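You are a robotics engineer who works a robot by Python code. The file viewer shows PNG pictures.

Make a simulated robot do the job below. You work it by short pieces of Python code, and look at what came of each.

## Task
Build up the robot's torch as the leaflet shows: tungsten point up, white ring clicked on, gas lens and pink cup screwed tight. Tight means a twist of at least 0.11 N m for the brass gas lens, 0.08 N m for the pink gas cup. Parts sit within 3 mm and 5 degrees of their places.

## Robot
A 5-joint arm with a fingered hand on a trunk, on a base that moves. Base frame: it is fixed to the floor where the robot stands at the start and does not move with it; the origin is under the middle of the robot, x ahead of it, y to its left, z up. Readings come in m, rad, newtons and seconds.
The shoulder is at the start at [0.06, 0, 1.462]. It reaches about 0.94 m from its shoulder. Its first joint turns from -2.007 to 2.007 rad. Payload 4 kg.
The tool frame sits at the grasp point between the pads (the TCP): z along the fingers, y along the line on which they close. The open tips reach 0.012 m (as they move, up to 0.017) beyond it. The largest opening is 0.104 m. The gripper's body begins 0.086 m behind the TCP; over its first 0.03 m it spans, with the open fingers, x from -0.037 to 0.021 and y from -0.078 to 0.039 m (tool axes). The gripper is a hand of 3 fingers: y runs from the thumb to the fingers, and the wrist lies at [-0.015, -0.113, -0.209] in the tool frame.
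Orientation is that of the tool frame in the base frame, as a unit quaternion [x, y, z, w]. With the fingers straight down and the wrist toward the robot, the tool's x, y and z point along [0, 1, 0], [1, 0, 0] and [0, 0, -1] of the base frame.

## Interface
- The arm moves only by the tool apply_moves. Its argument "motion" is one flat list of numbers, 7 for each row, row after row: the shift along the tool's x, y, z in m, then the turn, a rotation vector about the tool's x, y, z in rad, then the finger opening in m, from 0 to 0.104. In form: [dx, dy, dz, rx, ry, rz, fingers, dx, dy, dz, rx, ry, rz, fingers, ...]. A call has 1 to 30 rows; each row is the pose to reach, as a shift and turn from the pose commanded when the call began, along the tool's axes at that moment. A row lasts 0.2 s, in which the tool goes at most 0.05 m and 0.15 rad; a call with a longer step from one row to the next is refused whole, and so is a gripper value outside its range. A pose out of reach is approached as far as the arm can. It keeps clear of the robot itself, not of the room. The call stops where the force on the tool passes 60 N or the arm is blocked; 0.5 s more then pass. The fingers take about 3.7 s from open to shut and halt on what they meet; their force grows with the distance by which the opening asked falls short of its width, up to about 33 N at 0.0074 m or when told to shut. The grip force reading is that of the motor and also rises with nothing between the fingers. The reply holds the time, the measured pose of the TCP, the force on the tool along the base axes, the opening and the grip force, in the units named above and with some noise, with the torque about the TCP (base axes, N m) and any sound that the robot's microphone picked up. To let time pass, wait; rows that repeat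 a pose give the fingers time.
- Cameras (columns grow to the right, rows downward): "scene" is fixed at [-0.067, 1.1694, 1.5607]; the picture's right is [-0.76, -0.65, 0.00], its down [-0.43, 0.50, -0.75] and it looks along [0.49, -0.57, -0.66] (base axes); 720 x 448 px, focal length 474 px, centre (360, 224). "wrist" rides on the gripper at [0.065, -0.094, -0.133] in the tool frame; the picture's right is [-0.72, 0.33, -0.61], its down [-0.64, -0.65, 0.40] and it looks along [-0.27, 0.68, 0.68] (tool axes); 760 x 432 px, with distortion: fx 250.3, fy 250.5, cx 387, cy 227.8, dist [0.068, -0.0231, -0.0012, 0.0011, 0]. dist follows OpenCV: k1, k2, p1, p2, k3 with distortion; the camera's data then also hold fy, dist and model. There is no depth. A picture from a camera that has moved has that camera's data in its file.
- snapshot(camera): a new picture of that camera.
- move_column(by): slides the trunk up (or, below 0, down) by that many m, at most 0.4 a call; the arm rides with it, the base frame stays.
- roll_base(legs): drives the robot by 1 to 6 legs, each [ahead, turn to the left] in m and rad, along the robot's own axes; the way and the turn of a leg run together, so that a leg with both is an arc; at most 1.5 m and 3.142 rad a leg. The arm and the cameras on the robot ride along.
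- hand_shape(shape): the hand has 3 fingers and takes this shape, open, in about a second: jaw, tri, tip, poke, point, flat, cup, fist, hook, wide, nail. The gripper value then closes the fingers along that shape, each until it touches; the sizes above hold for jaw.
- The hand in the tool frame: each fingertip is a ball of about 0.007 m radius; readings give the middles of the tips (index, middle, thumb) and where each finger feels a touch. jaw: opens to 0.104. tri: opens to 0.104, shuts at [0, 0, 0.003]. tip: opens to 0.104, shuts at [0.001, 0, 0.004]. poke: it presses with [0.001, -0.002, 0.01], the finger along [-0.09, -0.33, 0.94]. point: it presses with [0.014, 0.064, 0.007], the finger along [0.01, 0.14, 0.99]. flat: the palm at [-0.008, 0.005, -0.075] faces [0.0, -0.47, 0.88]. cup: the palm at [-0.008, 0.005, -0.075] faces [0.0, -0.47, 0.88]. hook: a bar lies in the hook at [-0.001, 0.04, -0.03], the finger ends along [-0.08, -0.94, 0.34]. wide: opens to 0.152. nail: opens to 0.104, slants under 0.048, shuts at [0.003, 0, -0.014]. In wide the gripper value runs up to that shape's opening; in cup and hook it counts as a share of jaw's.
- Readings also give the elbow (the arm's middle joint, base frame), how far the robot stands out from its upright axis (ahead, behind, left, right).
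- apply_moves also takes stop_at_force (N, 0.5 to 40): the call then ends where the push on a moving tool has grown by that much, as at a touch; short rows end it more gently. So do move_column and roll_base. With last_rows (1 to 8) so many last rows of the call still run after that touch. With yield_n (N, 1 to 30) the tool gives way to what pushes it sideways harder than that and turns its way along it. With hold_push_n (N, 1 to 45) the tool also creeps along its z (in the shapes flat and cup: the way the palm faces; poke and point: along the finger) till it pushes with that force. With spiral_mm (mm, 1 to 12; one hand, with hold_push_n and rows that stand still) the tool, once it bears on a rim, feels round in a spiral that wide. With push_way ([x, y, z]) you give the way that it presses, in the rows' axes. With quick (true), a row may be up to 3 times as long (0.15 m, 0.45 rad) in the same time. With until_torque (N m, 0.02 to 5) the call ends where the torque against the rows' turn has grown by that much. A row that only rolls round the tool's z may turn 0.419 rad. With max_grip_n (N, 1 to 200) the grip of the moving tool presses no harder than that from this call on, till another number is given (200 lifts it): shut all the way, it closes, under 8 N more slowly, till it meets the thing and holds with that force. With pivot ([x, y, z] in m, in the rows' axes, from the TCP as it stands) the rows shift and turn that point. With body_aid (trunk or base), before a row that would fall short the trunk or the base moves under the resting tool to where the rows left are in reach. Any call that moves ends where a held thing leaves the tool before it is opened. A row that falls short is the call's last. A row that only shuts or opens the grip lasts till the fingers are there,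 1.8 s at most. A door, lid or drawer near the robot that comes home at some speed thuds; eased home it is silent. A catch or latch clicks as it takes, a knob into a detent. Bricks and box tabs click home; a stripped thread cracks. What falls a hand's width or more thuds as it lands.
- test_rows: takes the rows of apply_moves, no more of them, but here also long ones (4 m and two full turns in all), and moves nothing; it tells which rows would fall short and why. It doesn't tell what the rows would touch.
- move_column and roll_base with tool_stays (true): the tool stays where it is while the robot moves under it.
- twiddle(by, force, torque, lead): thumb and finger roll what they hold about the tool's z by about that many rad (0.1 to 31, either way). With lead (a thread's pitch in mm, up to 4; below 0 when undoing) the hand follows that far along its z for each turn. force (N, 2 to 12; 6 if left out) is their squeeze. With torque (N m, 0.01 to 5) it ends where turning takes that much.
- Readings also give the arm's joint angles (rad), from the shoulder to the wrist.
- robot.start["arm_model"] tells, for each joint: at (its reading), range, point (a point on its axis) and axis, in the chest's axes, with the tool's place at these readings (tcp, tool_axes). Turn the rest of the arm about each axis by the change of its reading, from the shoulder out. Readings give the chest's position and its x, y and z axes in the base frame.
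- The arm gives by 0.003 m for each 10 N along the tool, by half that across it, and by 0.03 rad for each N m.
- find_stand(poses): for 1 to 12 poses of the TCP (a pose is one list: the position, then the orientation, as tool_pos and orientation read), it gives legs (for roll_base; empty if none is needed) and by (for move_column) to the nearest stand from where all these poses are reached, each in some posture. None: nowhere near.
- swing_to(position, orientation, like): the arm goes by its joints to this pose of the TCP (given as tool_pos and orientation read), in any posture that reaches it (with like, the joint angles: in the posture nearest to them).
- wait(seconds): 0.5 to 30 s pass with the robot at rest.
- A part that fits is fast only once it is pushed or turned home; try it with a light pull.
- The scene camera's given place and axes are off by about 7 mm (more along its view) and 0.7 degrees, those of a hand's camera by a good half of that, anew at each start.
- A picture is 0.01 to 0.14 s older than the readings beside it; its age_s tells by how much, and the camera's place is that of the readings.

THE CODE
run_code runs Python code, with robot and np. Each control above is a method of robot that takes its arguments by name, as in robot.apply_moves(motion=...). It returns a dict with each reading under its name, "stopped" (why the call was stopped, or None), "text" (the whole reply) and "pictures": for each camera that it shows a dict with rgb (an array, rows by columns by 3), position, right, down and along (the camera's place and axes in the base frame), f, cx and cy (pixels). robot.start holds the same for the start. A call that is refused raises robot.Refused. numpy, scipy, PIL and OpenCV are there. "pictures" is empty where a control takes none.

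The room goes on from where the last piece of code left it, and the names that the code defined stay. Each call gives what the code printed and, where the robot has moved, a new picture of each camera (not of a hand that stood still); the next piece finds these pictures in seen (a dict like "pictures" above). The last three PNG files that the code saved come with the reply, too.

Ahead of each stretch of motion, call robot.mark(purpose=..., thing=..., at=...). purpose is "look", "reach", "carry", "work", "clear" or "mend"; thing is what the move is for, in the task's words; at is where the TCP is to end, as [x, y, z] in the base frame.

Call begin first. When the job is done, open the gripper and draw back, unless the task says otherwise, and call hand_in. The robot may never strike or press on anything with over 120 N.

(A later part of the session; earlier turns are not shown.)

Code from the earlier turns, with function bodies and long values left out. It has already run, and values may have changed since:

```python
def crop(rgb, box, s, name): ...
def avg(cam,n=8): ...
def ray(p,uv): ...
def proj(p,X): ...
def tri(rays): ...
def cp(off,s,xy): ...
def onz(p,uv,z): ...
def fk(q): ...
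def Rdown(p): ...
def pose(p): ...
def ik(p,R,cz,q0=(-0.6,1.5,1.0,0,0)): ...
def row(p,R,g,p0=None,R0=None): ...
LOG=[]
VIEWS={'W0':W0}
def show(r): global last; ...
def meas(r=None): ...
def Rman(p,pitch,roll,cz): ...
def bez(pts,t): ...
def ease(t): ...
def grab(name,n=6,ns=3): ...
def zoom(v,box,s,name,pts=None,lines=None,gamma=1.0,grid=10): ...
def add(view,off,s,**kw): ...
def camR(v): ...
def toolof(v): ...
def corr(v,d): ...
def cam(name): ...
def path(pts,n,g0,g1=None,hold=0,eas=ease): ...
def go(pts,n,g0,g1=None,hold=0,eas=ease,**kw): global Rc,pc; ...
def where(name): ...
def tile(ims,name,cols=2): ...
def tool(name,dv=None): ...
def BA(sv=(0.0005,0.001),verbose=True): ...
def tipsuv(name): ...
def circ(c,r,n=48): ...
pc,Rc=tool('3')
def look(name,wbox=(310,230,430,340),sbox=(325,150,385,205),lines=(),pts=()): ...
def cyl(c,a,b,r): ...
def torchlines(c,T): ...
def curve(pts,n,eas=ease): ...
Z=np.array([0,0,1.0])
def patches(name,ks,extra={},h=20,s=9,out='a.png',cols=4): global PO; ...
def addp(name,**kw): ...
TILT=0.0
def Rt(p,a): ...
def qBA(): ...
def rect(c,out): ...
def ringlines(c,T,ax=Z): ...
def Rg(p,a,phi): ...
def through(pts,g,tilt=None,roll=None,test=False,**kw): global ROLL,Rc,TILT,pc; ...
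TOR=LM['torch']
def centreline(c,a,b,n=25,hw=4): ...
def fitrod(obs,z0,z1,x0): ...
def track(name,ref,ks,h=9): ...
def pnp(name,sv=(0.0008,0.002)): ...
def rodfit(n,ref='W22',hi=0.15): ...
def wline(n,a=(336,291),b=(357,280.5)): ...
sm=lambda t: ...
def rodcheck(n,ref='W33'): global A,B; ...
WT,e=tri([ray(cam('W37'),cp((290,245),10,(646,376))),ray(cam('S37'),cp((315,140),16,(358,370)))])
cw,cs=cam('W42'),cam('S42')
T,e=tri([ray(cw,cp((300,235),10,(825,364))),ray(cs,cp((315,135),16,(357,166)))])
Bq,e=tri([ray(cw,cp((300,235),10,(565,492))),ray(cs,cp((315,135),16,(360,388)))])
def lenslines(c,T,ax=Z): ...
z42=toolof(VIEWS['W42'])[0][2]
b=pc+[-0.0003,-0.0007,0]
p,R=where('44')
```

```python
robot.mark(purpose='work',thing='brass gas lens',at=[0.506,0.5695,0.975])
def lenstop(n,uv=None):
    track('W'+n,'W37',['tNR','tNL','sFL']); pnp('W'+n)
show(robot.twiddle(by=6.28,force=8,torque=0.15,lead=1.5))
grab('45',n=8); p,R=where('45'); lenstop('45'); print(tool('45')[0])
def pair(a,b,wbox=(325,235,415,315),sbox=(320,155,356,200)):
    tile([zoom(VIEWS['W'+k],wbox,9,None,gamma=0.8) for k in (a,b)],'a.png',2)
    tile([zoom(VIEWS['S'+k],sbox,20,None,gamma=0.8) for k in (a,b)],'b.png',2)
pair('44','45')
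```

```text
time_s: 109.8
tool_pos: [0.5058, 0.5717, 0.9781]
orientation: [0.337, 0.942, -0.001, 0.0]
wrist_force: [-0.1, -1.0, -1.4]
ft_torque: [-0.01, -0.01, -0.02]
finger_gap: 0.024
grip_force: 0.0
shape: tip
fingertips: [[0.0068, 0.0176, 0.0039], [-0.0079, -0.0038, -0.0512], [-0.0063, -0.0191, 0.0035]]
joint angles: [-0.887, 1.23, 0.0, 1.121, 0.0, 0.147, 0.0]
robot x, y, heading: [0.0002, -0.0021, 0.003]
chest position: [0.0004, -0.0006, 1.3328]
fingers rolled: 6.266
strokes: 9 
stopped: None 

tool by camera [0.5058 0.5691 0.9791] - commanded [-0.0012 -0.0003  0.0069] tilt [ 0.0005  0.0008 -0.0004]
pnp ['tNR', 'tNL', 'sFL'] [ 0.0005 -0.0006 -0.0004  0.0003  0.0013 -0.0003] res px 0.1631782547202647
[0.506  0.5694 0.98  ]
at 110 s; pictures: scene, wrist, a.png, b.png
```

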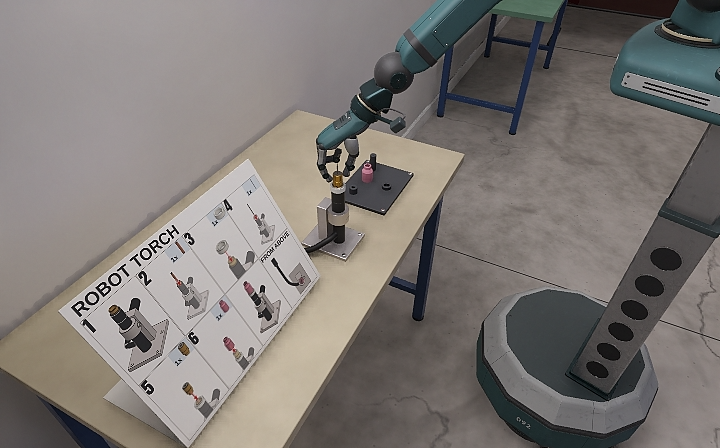

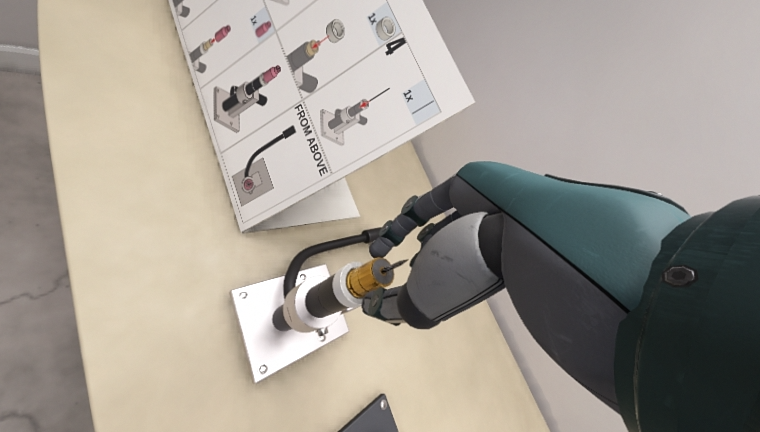

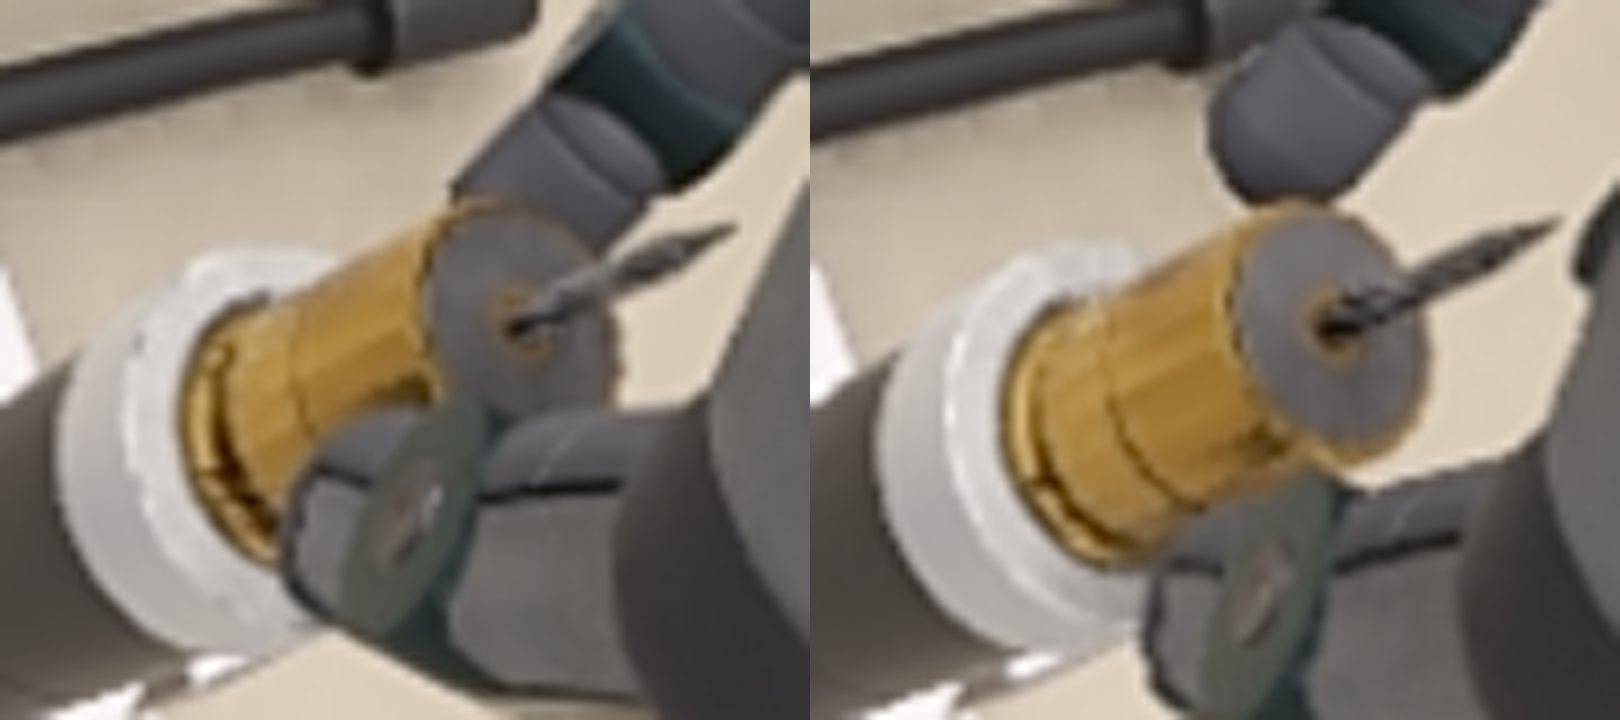

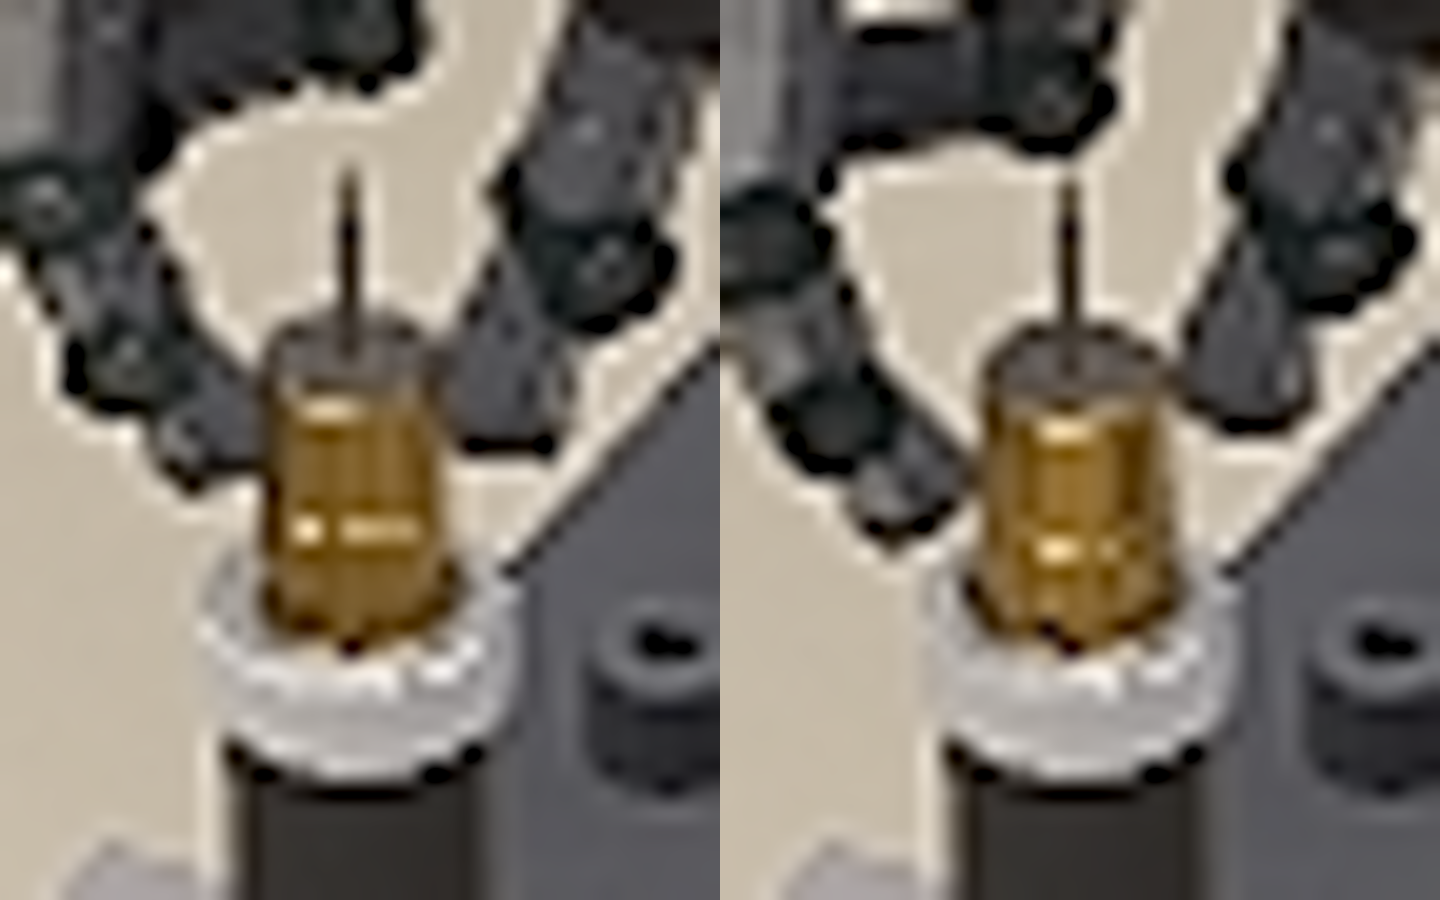

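```python
show(robot.twiddle(by=19,force=10,torque=0.15,lead=1.5))
grab('46',n=8); p,R=where('46'); lenstop('46'); print(tool('46')[0])
pair('45','46')
```

```text
time_s: 152.8
tool_pos: [0.506, 0.5701, 0.9749]
orientation: [0.336, 0.942, -0.001, 0.0]
wrist_force: [-0.9, -1.0, 0.1]
mean force: [-0.48, -1.04, 0.21]
ft_torque: [-0.02, -0.01, 0.01]
finger_gap: 0.0155
grip_force: 4.2
shape: tip
fingertips: [[0.0003, 0.015, 0.0043], [-0.0081, -0.0033, -0.0558], [-0.0014, -0.0161, 0.0029]]
touch: [[-0.0002, 0.0095, 0.0039], -, [0.0004, -0.0096, 0.0028]]
joint angles: [-0.887, 1.241, 0.0, 1.114, 0.0, 0.145, 0.0]
robot x, y, heading: [0.0002, -0.0021, 0.003]
chest position: [0.0003, -0.0008, 1.3328]
fingers rolled: 13.404
strokes: 18
stopped: the wrist has no room to roll 
stopped: the wrist has no room to roll 

tool by camera [0.506  0.5713 0.9753] - commanded [-0.0009  0.0019  0.0031] tilt [-0.0012  0.0001  0.0003]
pnp ['tNR', 'tNL', 'sFL'] [ 0.0004  0.0006 -0.001  -0.0025  0.0009 -0.0011] res px 0.16134827928345885
[0.5059 0.5699 0.976 ]
at 153 s; pictures: scene, wrist, a.png, b.png
```

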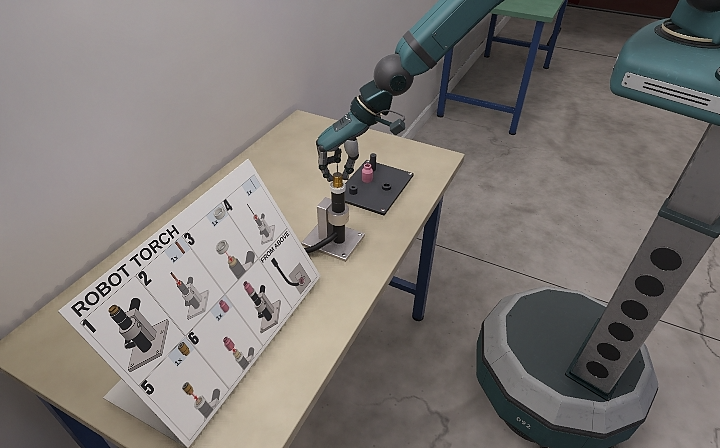

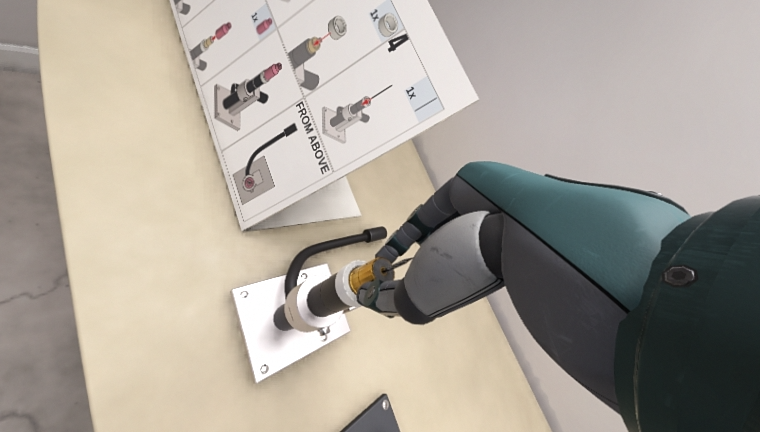

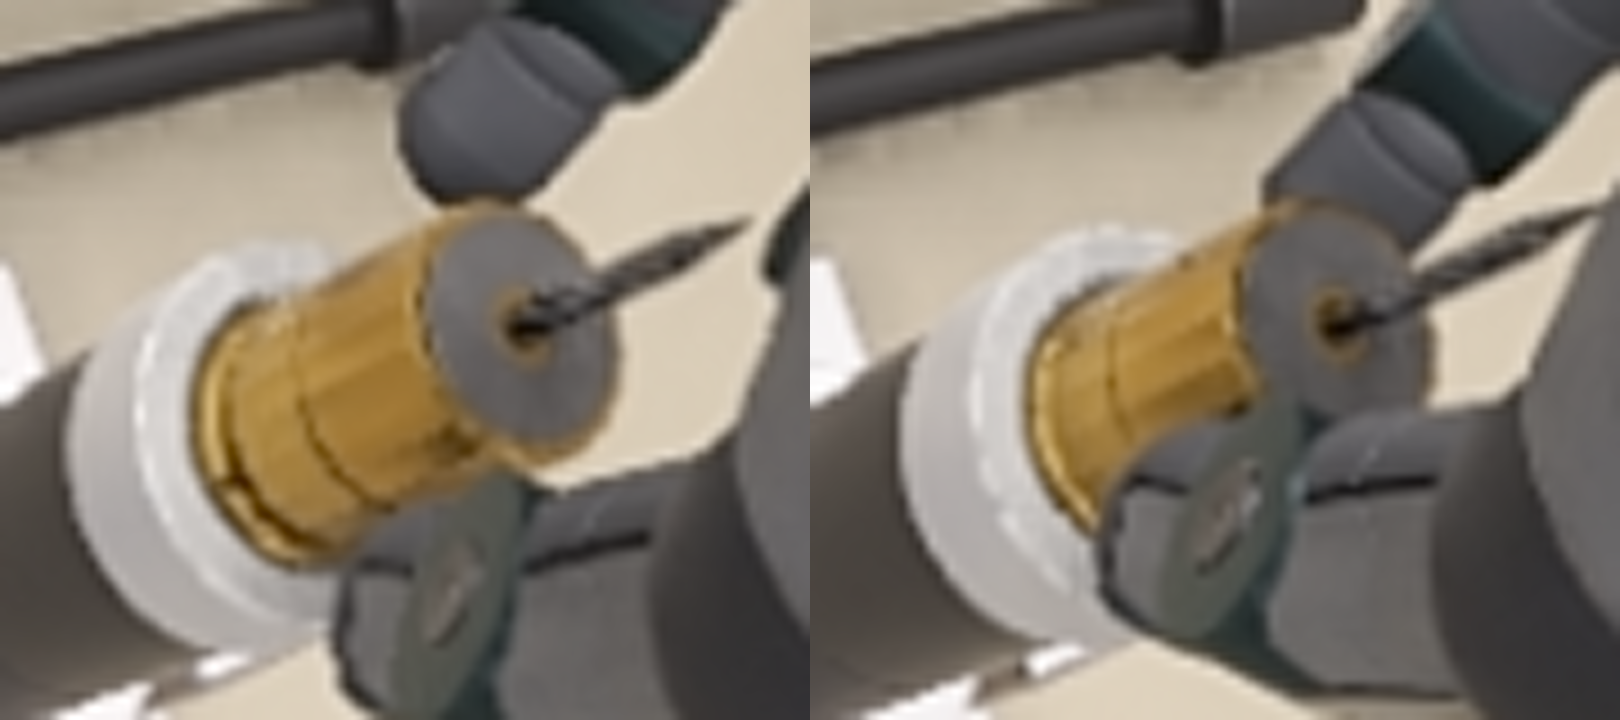

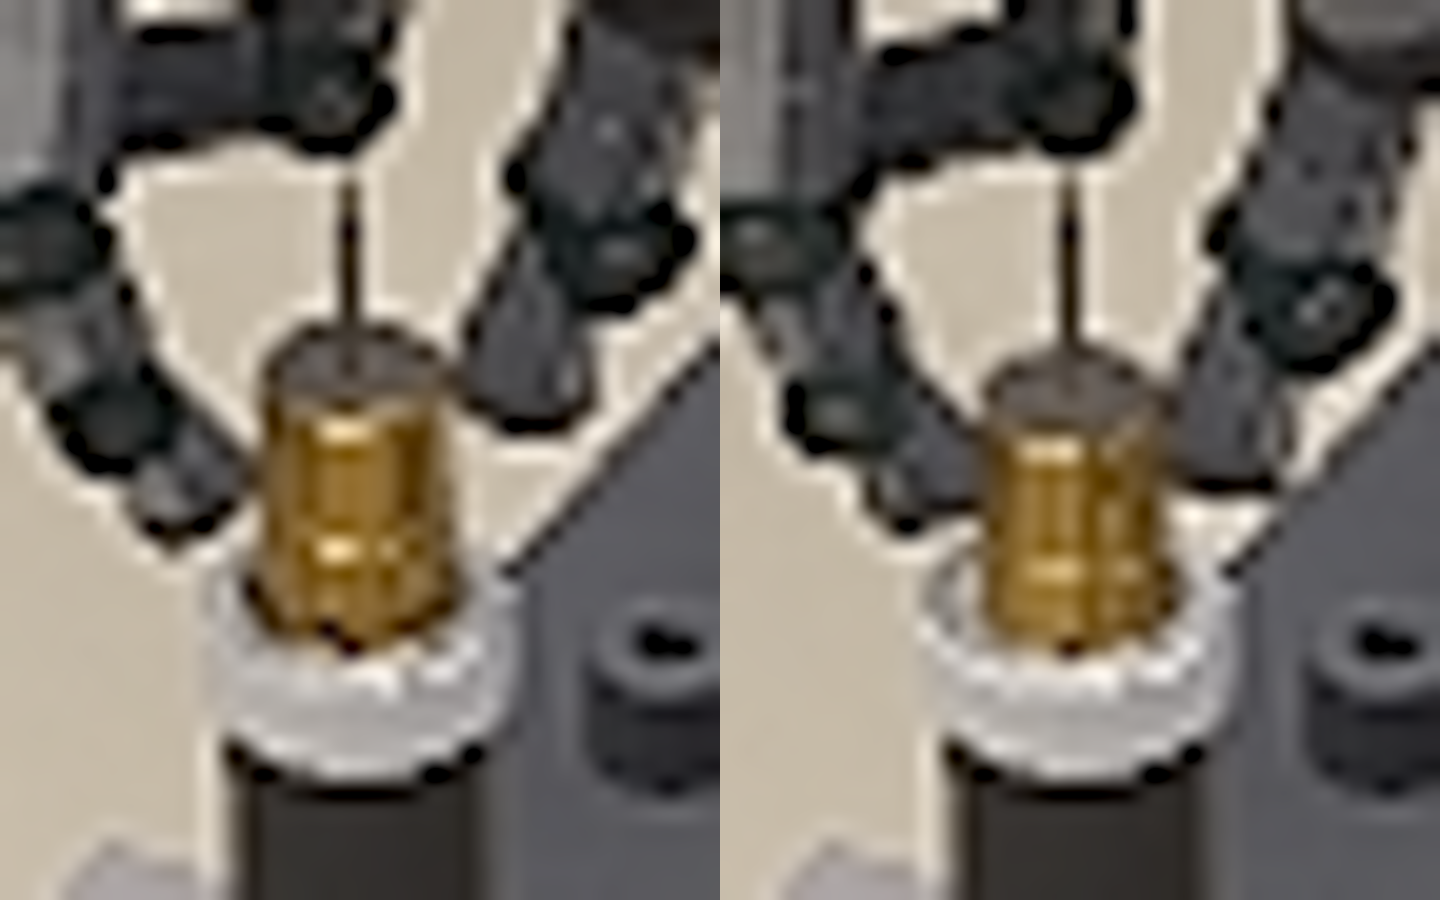

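```python
print([k for k in robot.snapshot(camera='scene')], [k for k in last])
pc[2]=0.9753
PIN=np.array([0,-0.0005,0.0036]); PV=pc+Rc@PIN
def twist(phis,g=0.0,**kw):
    pts=[]
    for f in phis:
        p=PV.copy()
        for i in range(3): p=PV-Rg(p,TILT,f)@PIN
        pts.append(p)
    return through(pts,g,roll=list(phis),**kw)
r=twist([0,0,0],max_grip_n=20)
grab('47')
r=twist([0.025,0.05,0.075,0.10,0.10,0.10])
grab('48'); pair('47','48')
```

```text
['stopped', 'text', 'taken', 'pictures'] ['stopped', 'text', 'time_s', 'tool_pos', 'orientation', 'wrist_force', 'mean force', 'ft_torque', 'finger_gap', 'grip_force', 'shape', 'fingertips', 'touch', 'joint angles', 'elbow', 'trunk travel left (down, up)', 'robot x, y, heading', 'stands out', 'chest position', 'chest axes', 'fingers rolled', 'strokes', 'pictures']
time_s: 153.9
tool_pos: [0.5059, 0.57, 0.9748]
orientation: [0.336, 0.942, -0.001, 0.0]
wrist_force: [-1.6, -1.1, -0.1]
mean force: [-0.94, -1.37, 0.3]
ft_torque: [-0.03, 0.0, 0.03]
finger_gap: 0.0155
grip_force: 11.7
shape: tip
fingertips: [[0.0008, 0.0146, 0.0039], [-0.008, -0.0014, -0.0593], [-0.0009, -0.0148, 0.0033]]
touch: [[0.0002, 0.0094, 0.0047], -, [-0.0003, -0.0104, 0.0038]]
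joint angles: [-0.887, 1.241, 0.0, 1.114, 0.0, 0.145, 0.0]
joints allow a turn about the tool's z of: [0.0, 0.0]
robot x, y, heading: [0.0002, -0.0021, 0.003]
chest position: [0.0003, -0.0008, 1.3328] 
stopped: None 

time_s: 155.4
tool_pos: [0.5061, 0.5693, 0.9748]
orientation: [0.375, 0.927, 0.01, -0.027]
wrist_force: [-1.2, -2.5, -0.8]
mean force: [-1.31, -2.24, 0.15]
ft_torque: [0.01, -0.02, 0.03]
finger_gap: 0.015
grip_force: 20.1
shape: tip
fingertips: [[0.0005, 0.0147, 0.0033], [-0.008, -0.0014, -0.0593], [-0.0009, -0.0148, 0.0033]]
touch: [[0.0015, 0.011, 0.0042], -, [0.0002, -0.0106, 0.0028]]
joint angles: [-0.88, 1.237, 0.0, 1.124, 0.0, 0.134, 0.098]
joints allow a turn about the tool's z of: [0.0, 0.0]
robot x, y, heading: [0.0002, -0.0021, 0.003]
chest position: [0.0004, -0.001, 1.3328] 
stopped: None
at 155 s; pictures: scene, wrist, a.png, b.png
```

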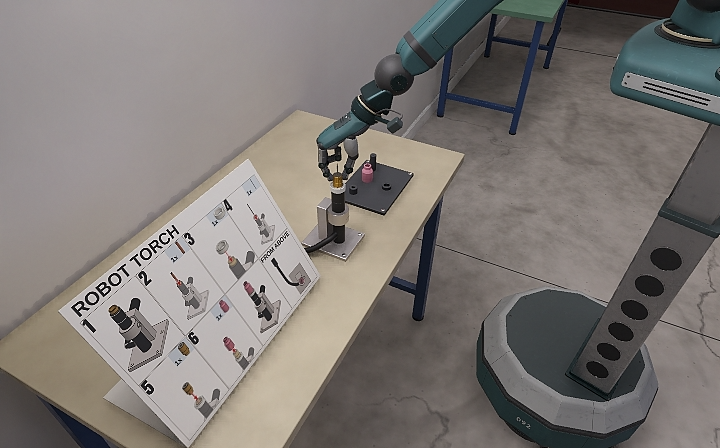

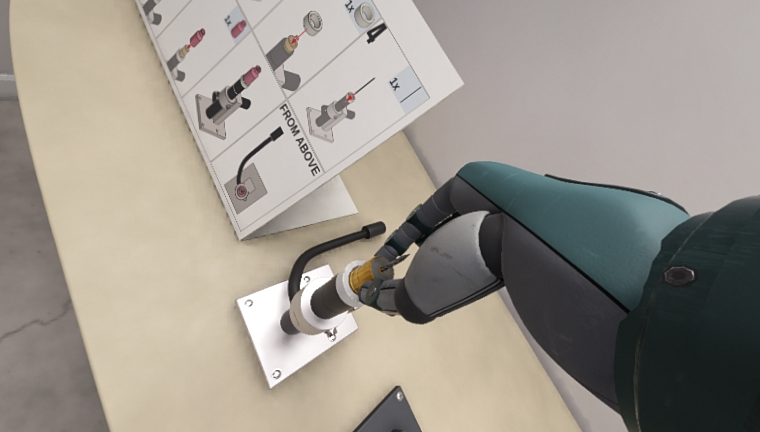

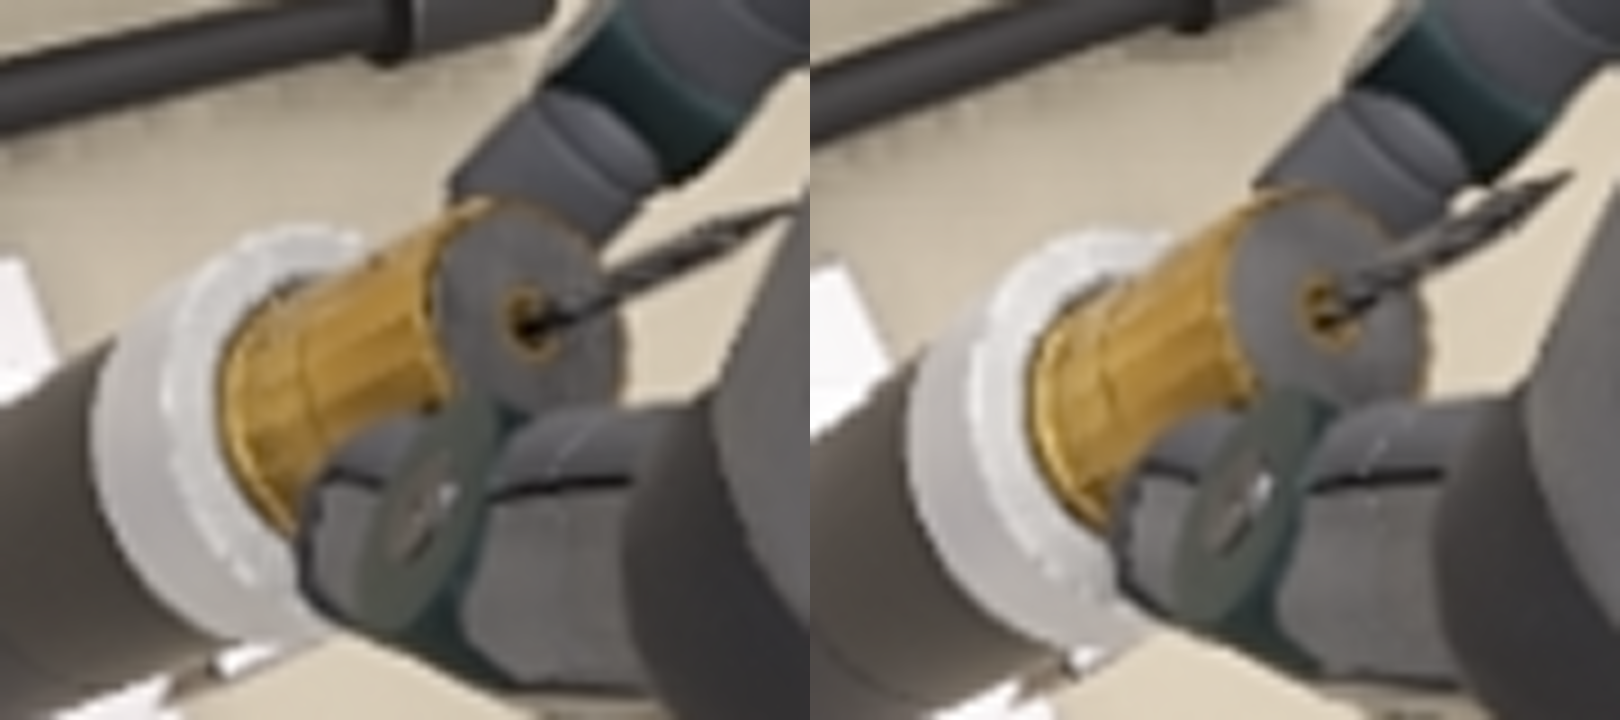

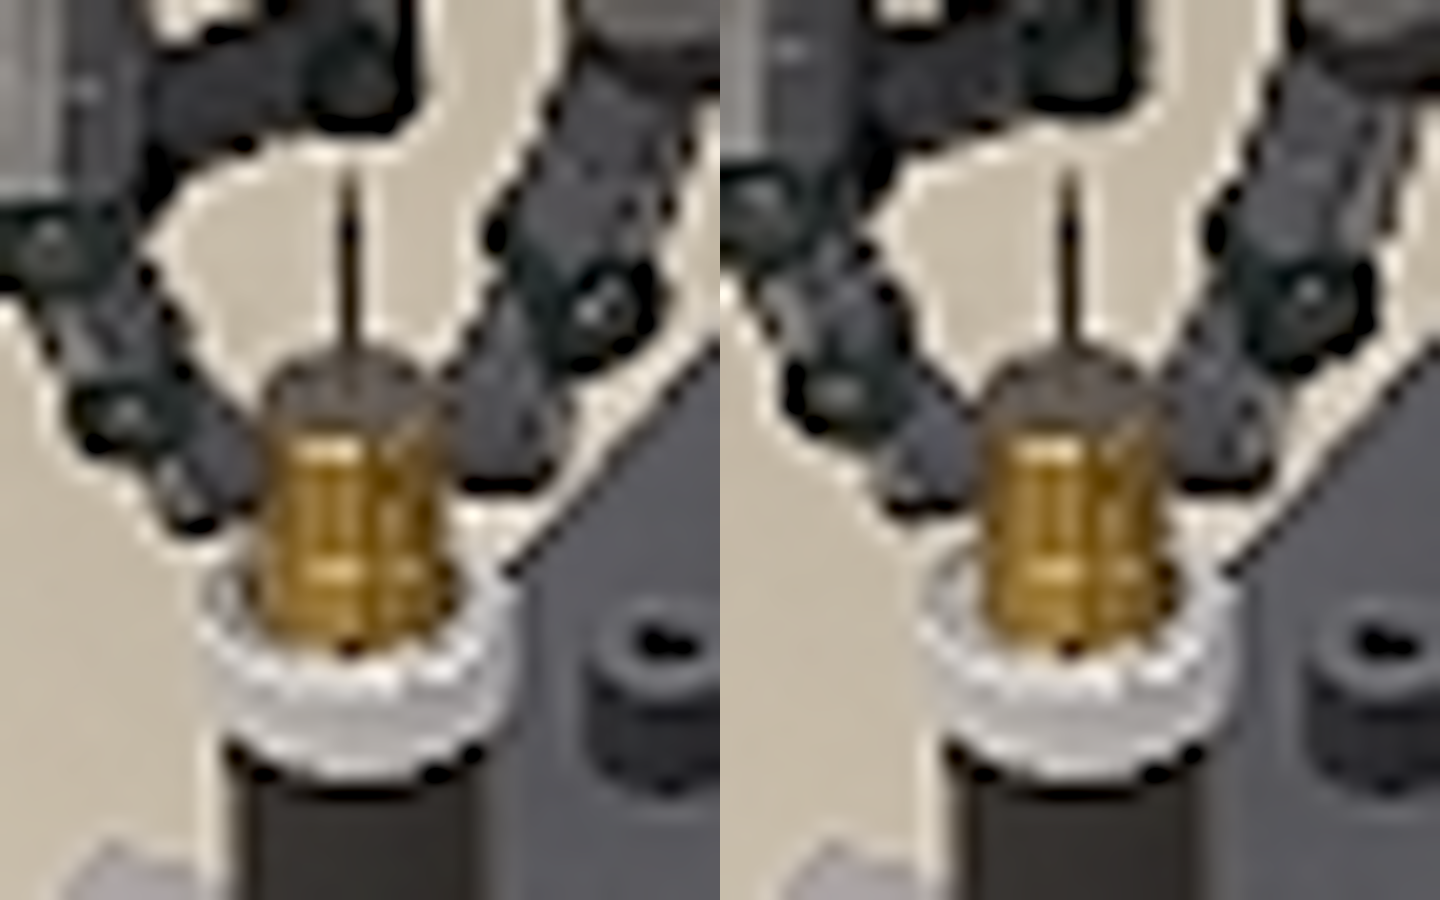

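```python
PV+=np.array([-0.0003,-0.0005,0])
r=twist([0.14,0.18,0.22,0.25,0.25,0.25])
grab('49'); pair('48','49')
```

```text
time_s: 156.7
tool_pos: [0.5058, 0.569, 0.975]
orientation: [0.433, 0.898, 0.032, -0.07]
wrist_force: [1.3, -2.5, 0.2]
mean force: [0.77, -2.02, -0.46]
ft_torque: [-0.01, -0.04, 0.06]
finger_gap: 0.0139
grip_force: 19.8
shape: tip
fingertips: [[0.0003, 0.0142, 0.0039], [-0.008, -0.0014, -0.0593], [-0.0028, -0.0139, 0.0033]]
touch: [[0.0005, 0.0106, 0.0044], -, [-0.0009, -0.0095, 0.0026]]
joint angles: [-0.874, 1.229, 0.0, 1.155, 0.0, 0.099, 0.251]
joints allow a turn about the tool's z of: [0.0, 0.0]
robot x, y, heading: [0.0002, -0.0021, 0.003]
chest position: [0.0006, -0.0009, 1.3328] 
stopped: None
at 157 s; pictures: scene, wrist, a.png, b.png
```

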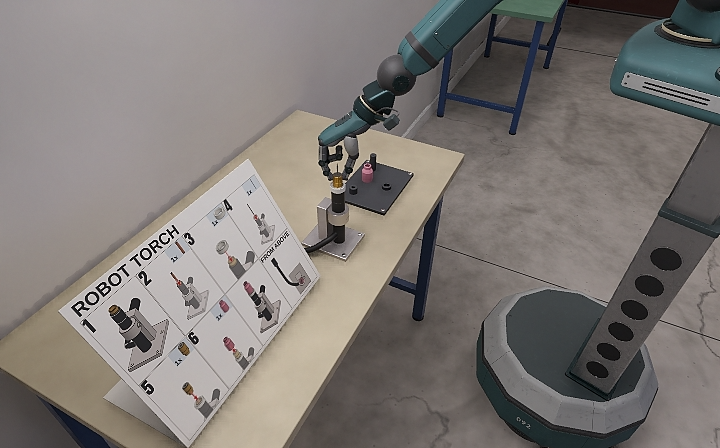

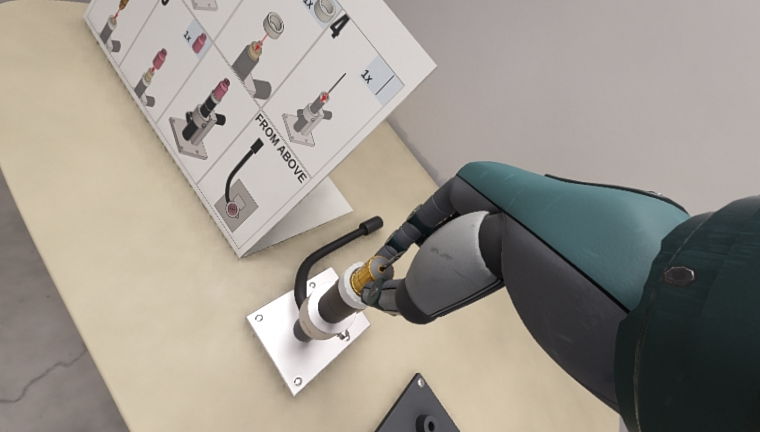

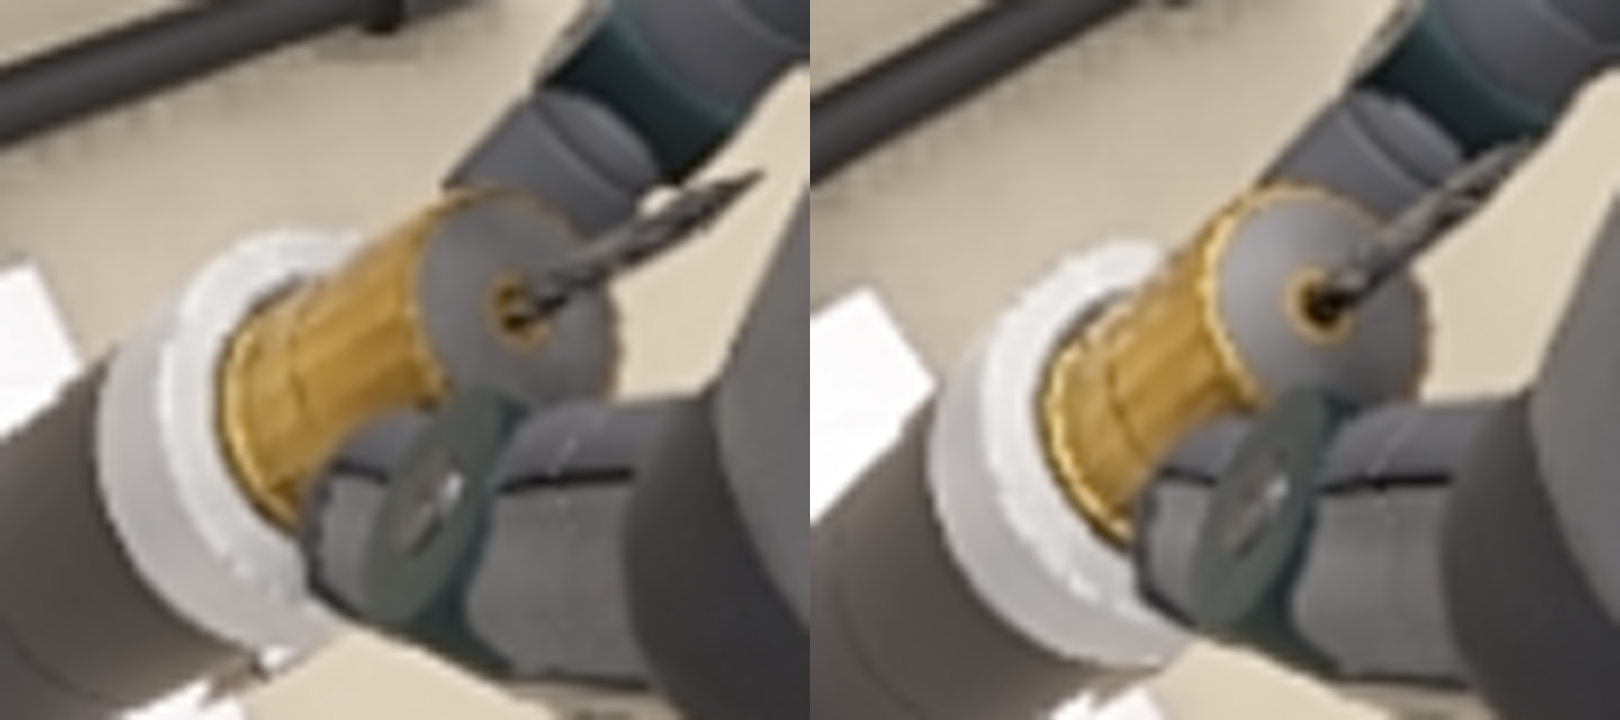

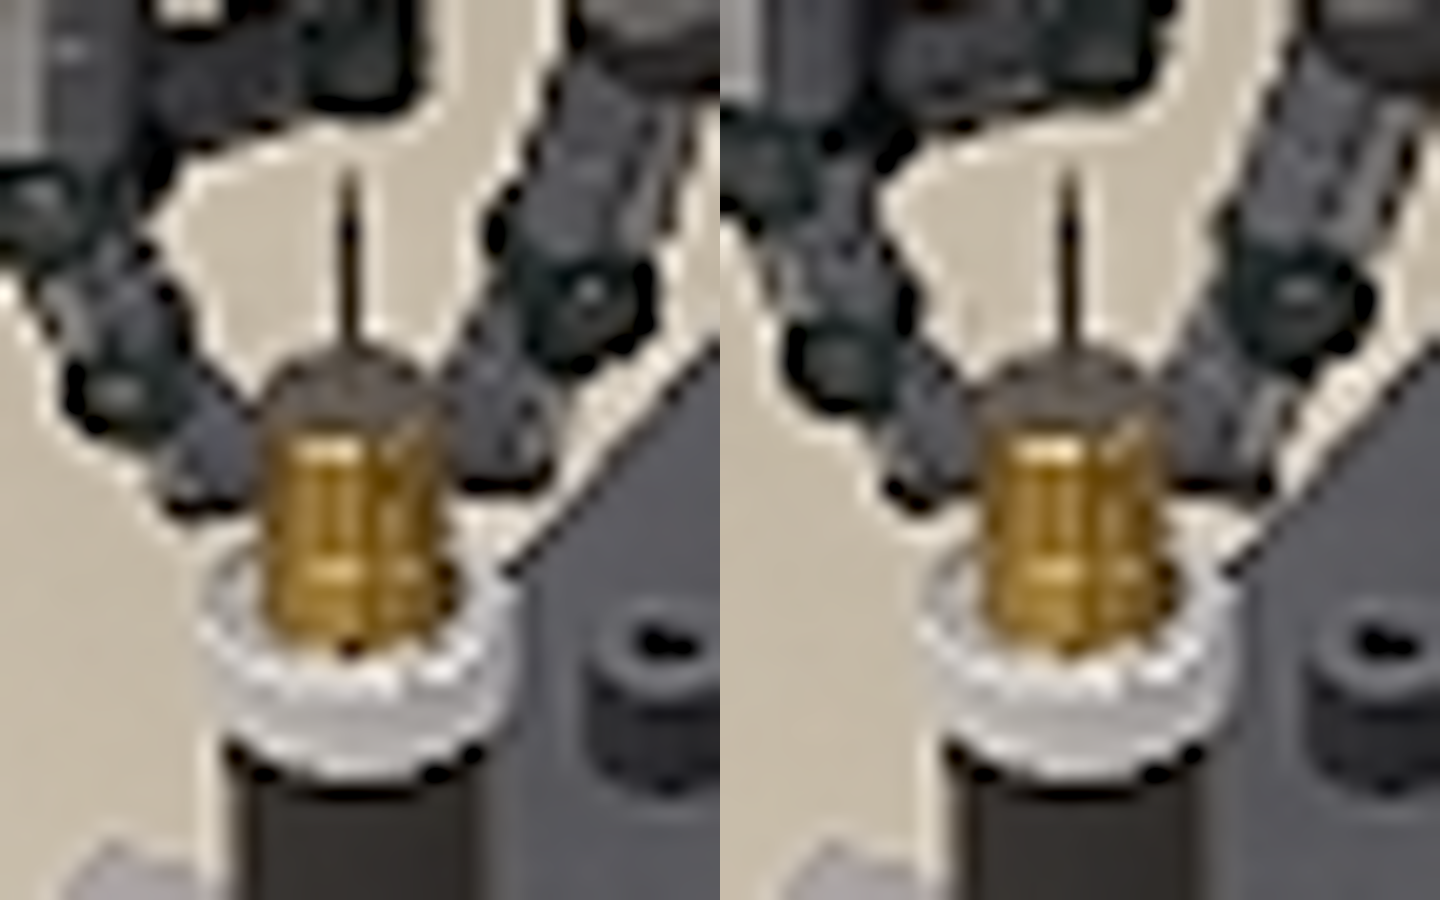

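```python
r=twist([0.30,0.35,0.40,0.43,0.43,0.43])
grab('50'); pair('49','50')
def sdiff(a,b,box=(335,176,341,187)):
    f=lambda k:VIEWS['S'+k]['rgb'][box[1]:box[3],box[0]:box[2]]
    return round(float(np.abs(f(a)-f(b)).mean()),2)
print([sdiff(a,b) for a,b in (('45','46'),('46','47'),('47','48'),('48','49'),('49','50'))])
```

```text
time_s: 158.0
tool_pos: [0.5066, 0.5686, 0.9745]
orientation: [0.495, 0.859, 0.064, -0.117]
wrist_force: [-0.6, -2.2, -0.6]
mean force: [-0.43, -2.53, 0.29]
ft_torque: [0.01, -0.02, 0.06]
finger_gap: 0.0145
grip_force: 19.5
shape: tip
fingertips: [[0.0003, 0.0142, 0.0039], [-0.008, -0.0014, -0.0593], [-0.0023, -0.0143, 0.0023]]
touch: [[0.0006, 0.011, 0.0035], -, [-0.0027, -0.0094, 0.0032]]
joint angles: [-0.866, 1.218, 0.0, 1.204, 0.0, 0.031, 0.429]
joints allow a turn about the tool's z of: [0.0, 0.0]
robot x, y, heading: [0.0002, -0.0021, 0.003]
chest position: [0.0004, -0.0009, 1.3328] 
stopped: None 

[37.91, 0.95, 2.52, 3.53, 4.09]
at 158 s; pictures: scene, wrist, a.png, b.png
```

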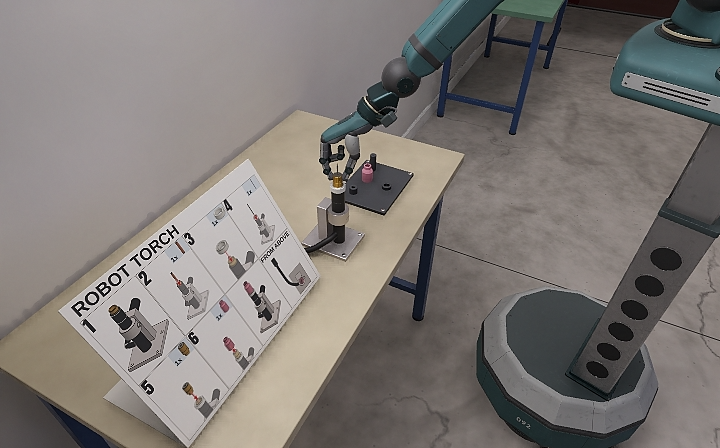

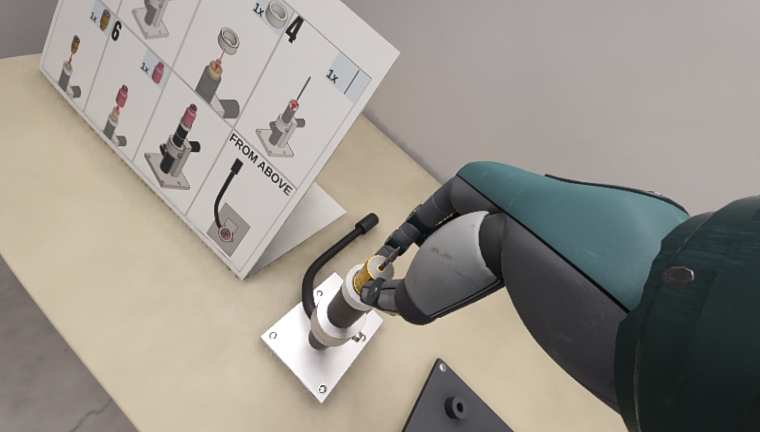

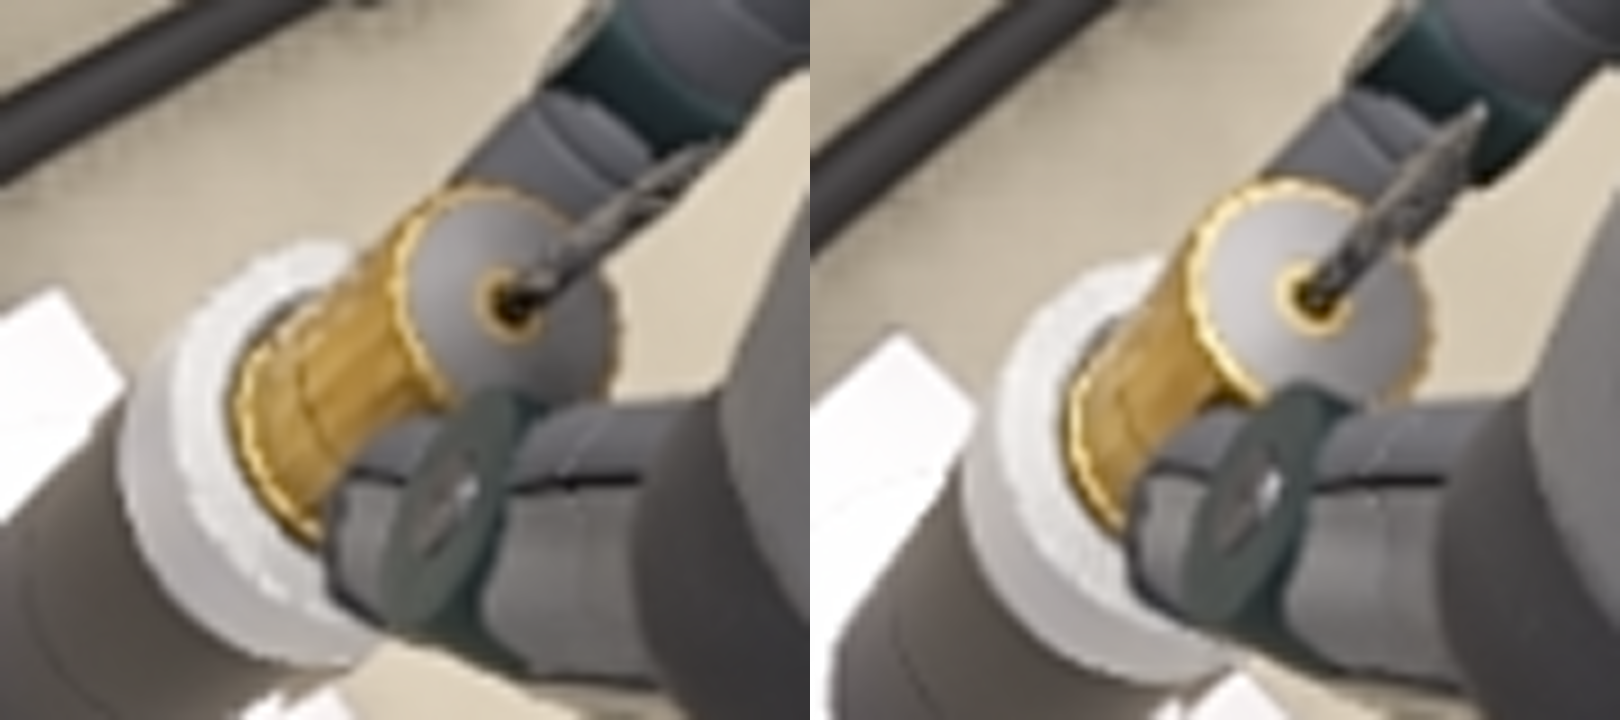

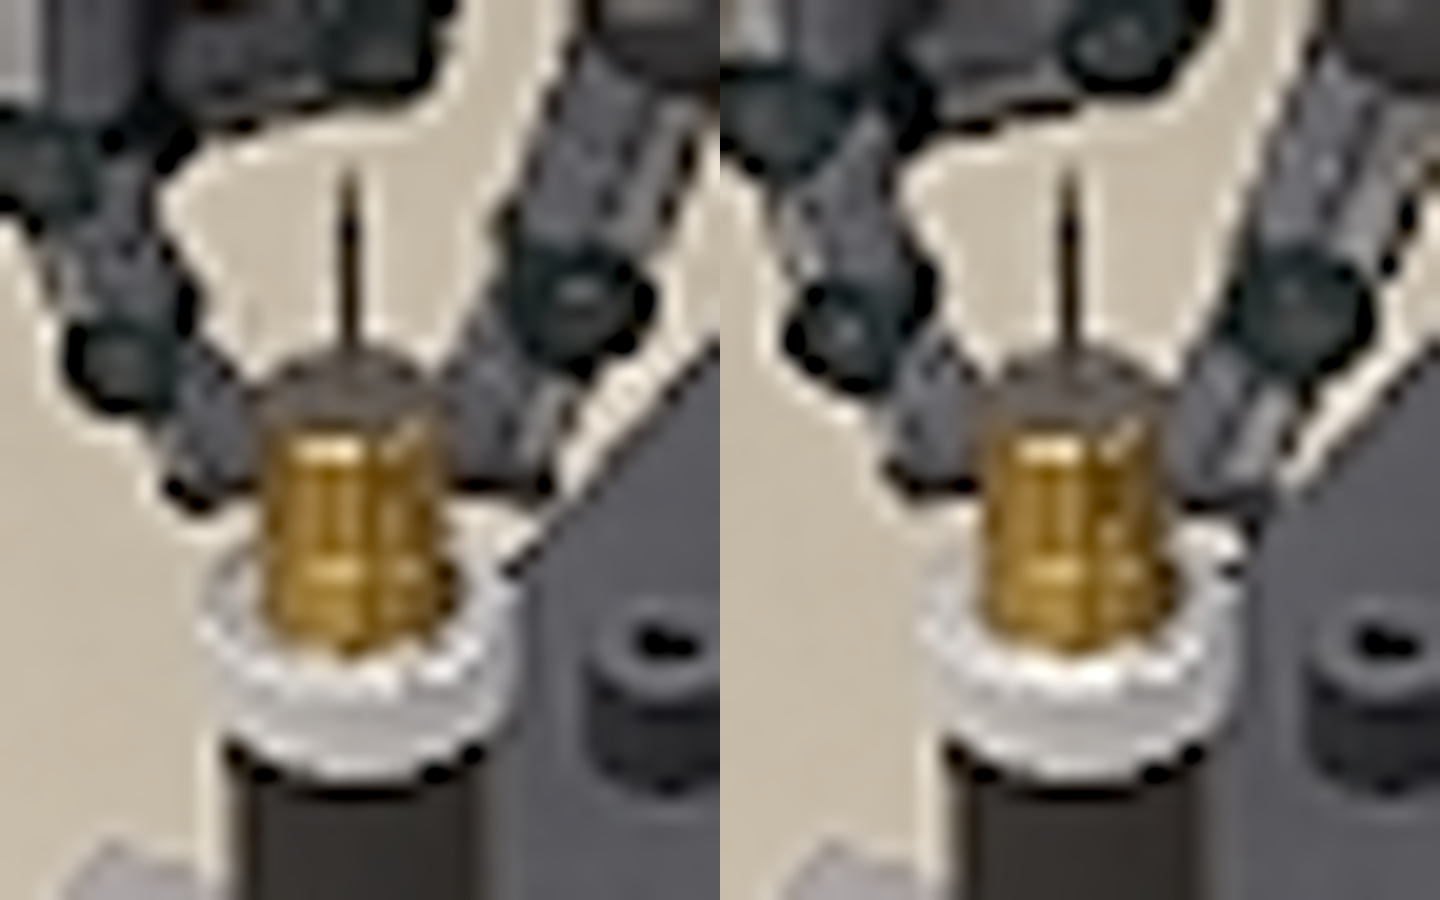

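```python
def tq(n=4):
    global last
    T=[];F=[]
    for i in range(n):
        r=robot.wait(seconds=0.5); last=r; T.append(r['ft_torque']); F.append(r['mean force'])
    T=np.array(T); print('tz',T[:,2],'mean',T.mean(0),'F',np.mean(F,0),'grip',r['grip_force'],'gap',r['finger_gap'],'\n',r['fingertips'],r.get('touch')); return T
tq(5)
free=np.array([l['ft_torque'] for l in LOG if 'touch' not in l]); print('free torque mean',free.mean(0),'sd',free.std(0),len(free))
grab('51'); rect(cam('W50'),'c.png')
```

```text
tz [0.07 0.11 0.09 0.08 0.09] mean [-0.002 -0.022  0.088] F [-0.58  -1.884  0.04 ] grip 19.5 gap 0.0146 
 [[0.0003, 0.0142, 0.0039], [-0.008, -0.0014, -0.0593], [-0.0004, -0.0141, 0.0031]] [[0.0017, 0.0099, 0.0042], None, [0.0003, -0.0105, 0.0025]]
free torque mean [-0.001   0.0081 -0.0043] sd [0.0207 0.0182 0.0184] 21
at 161 s; pictures: scene, wrist, c.png
```

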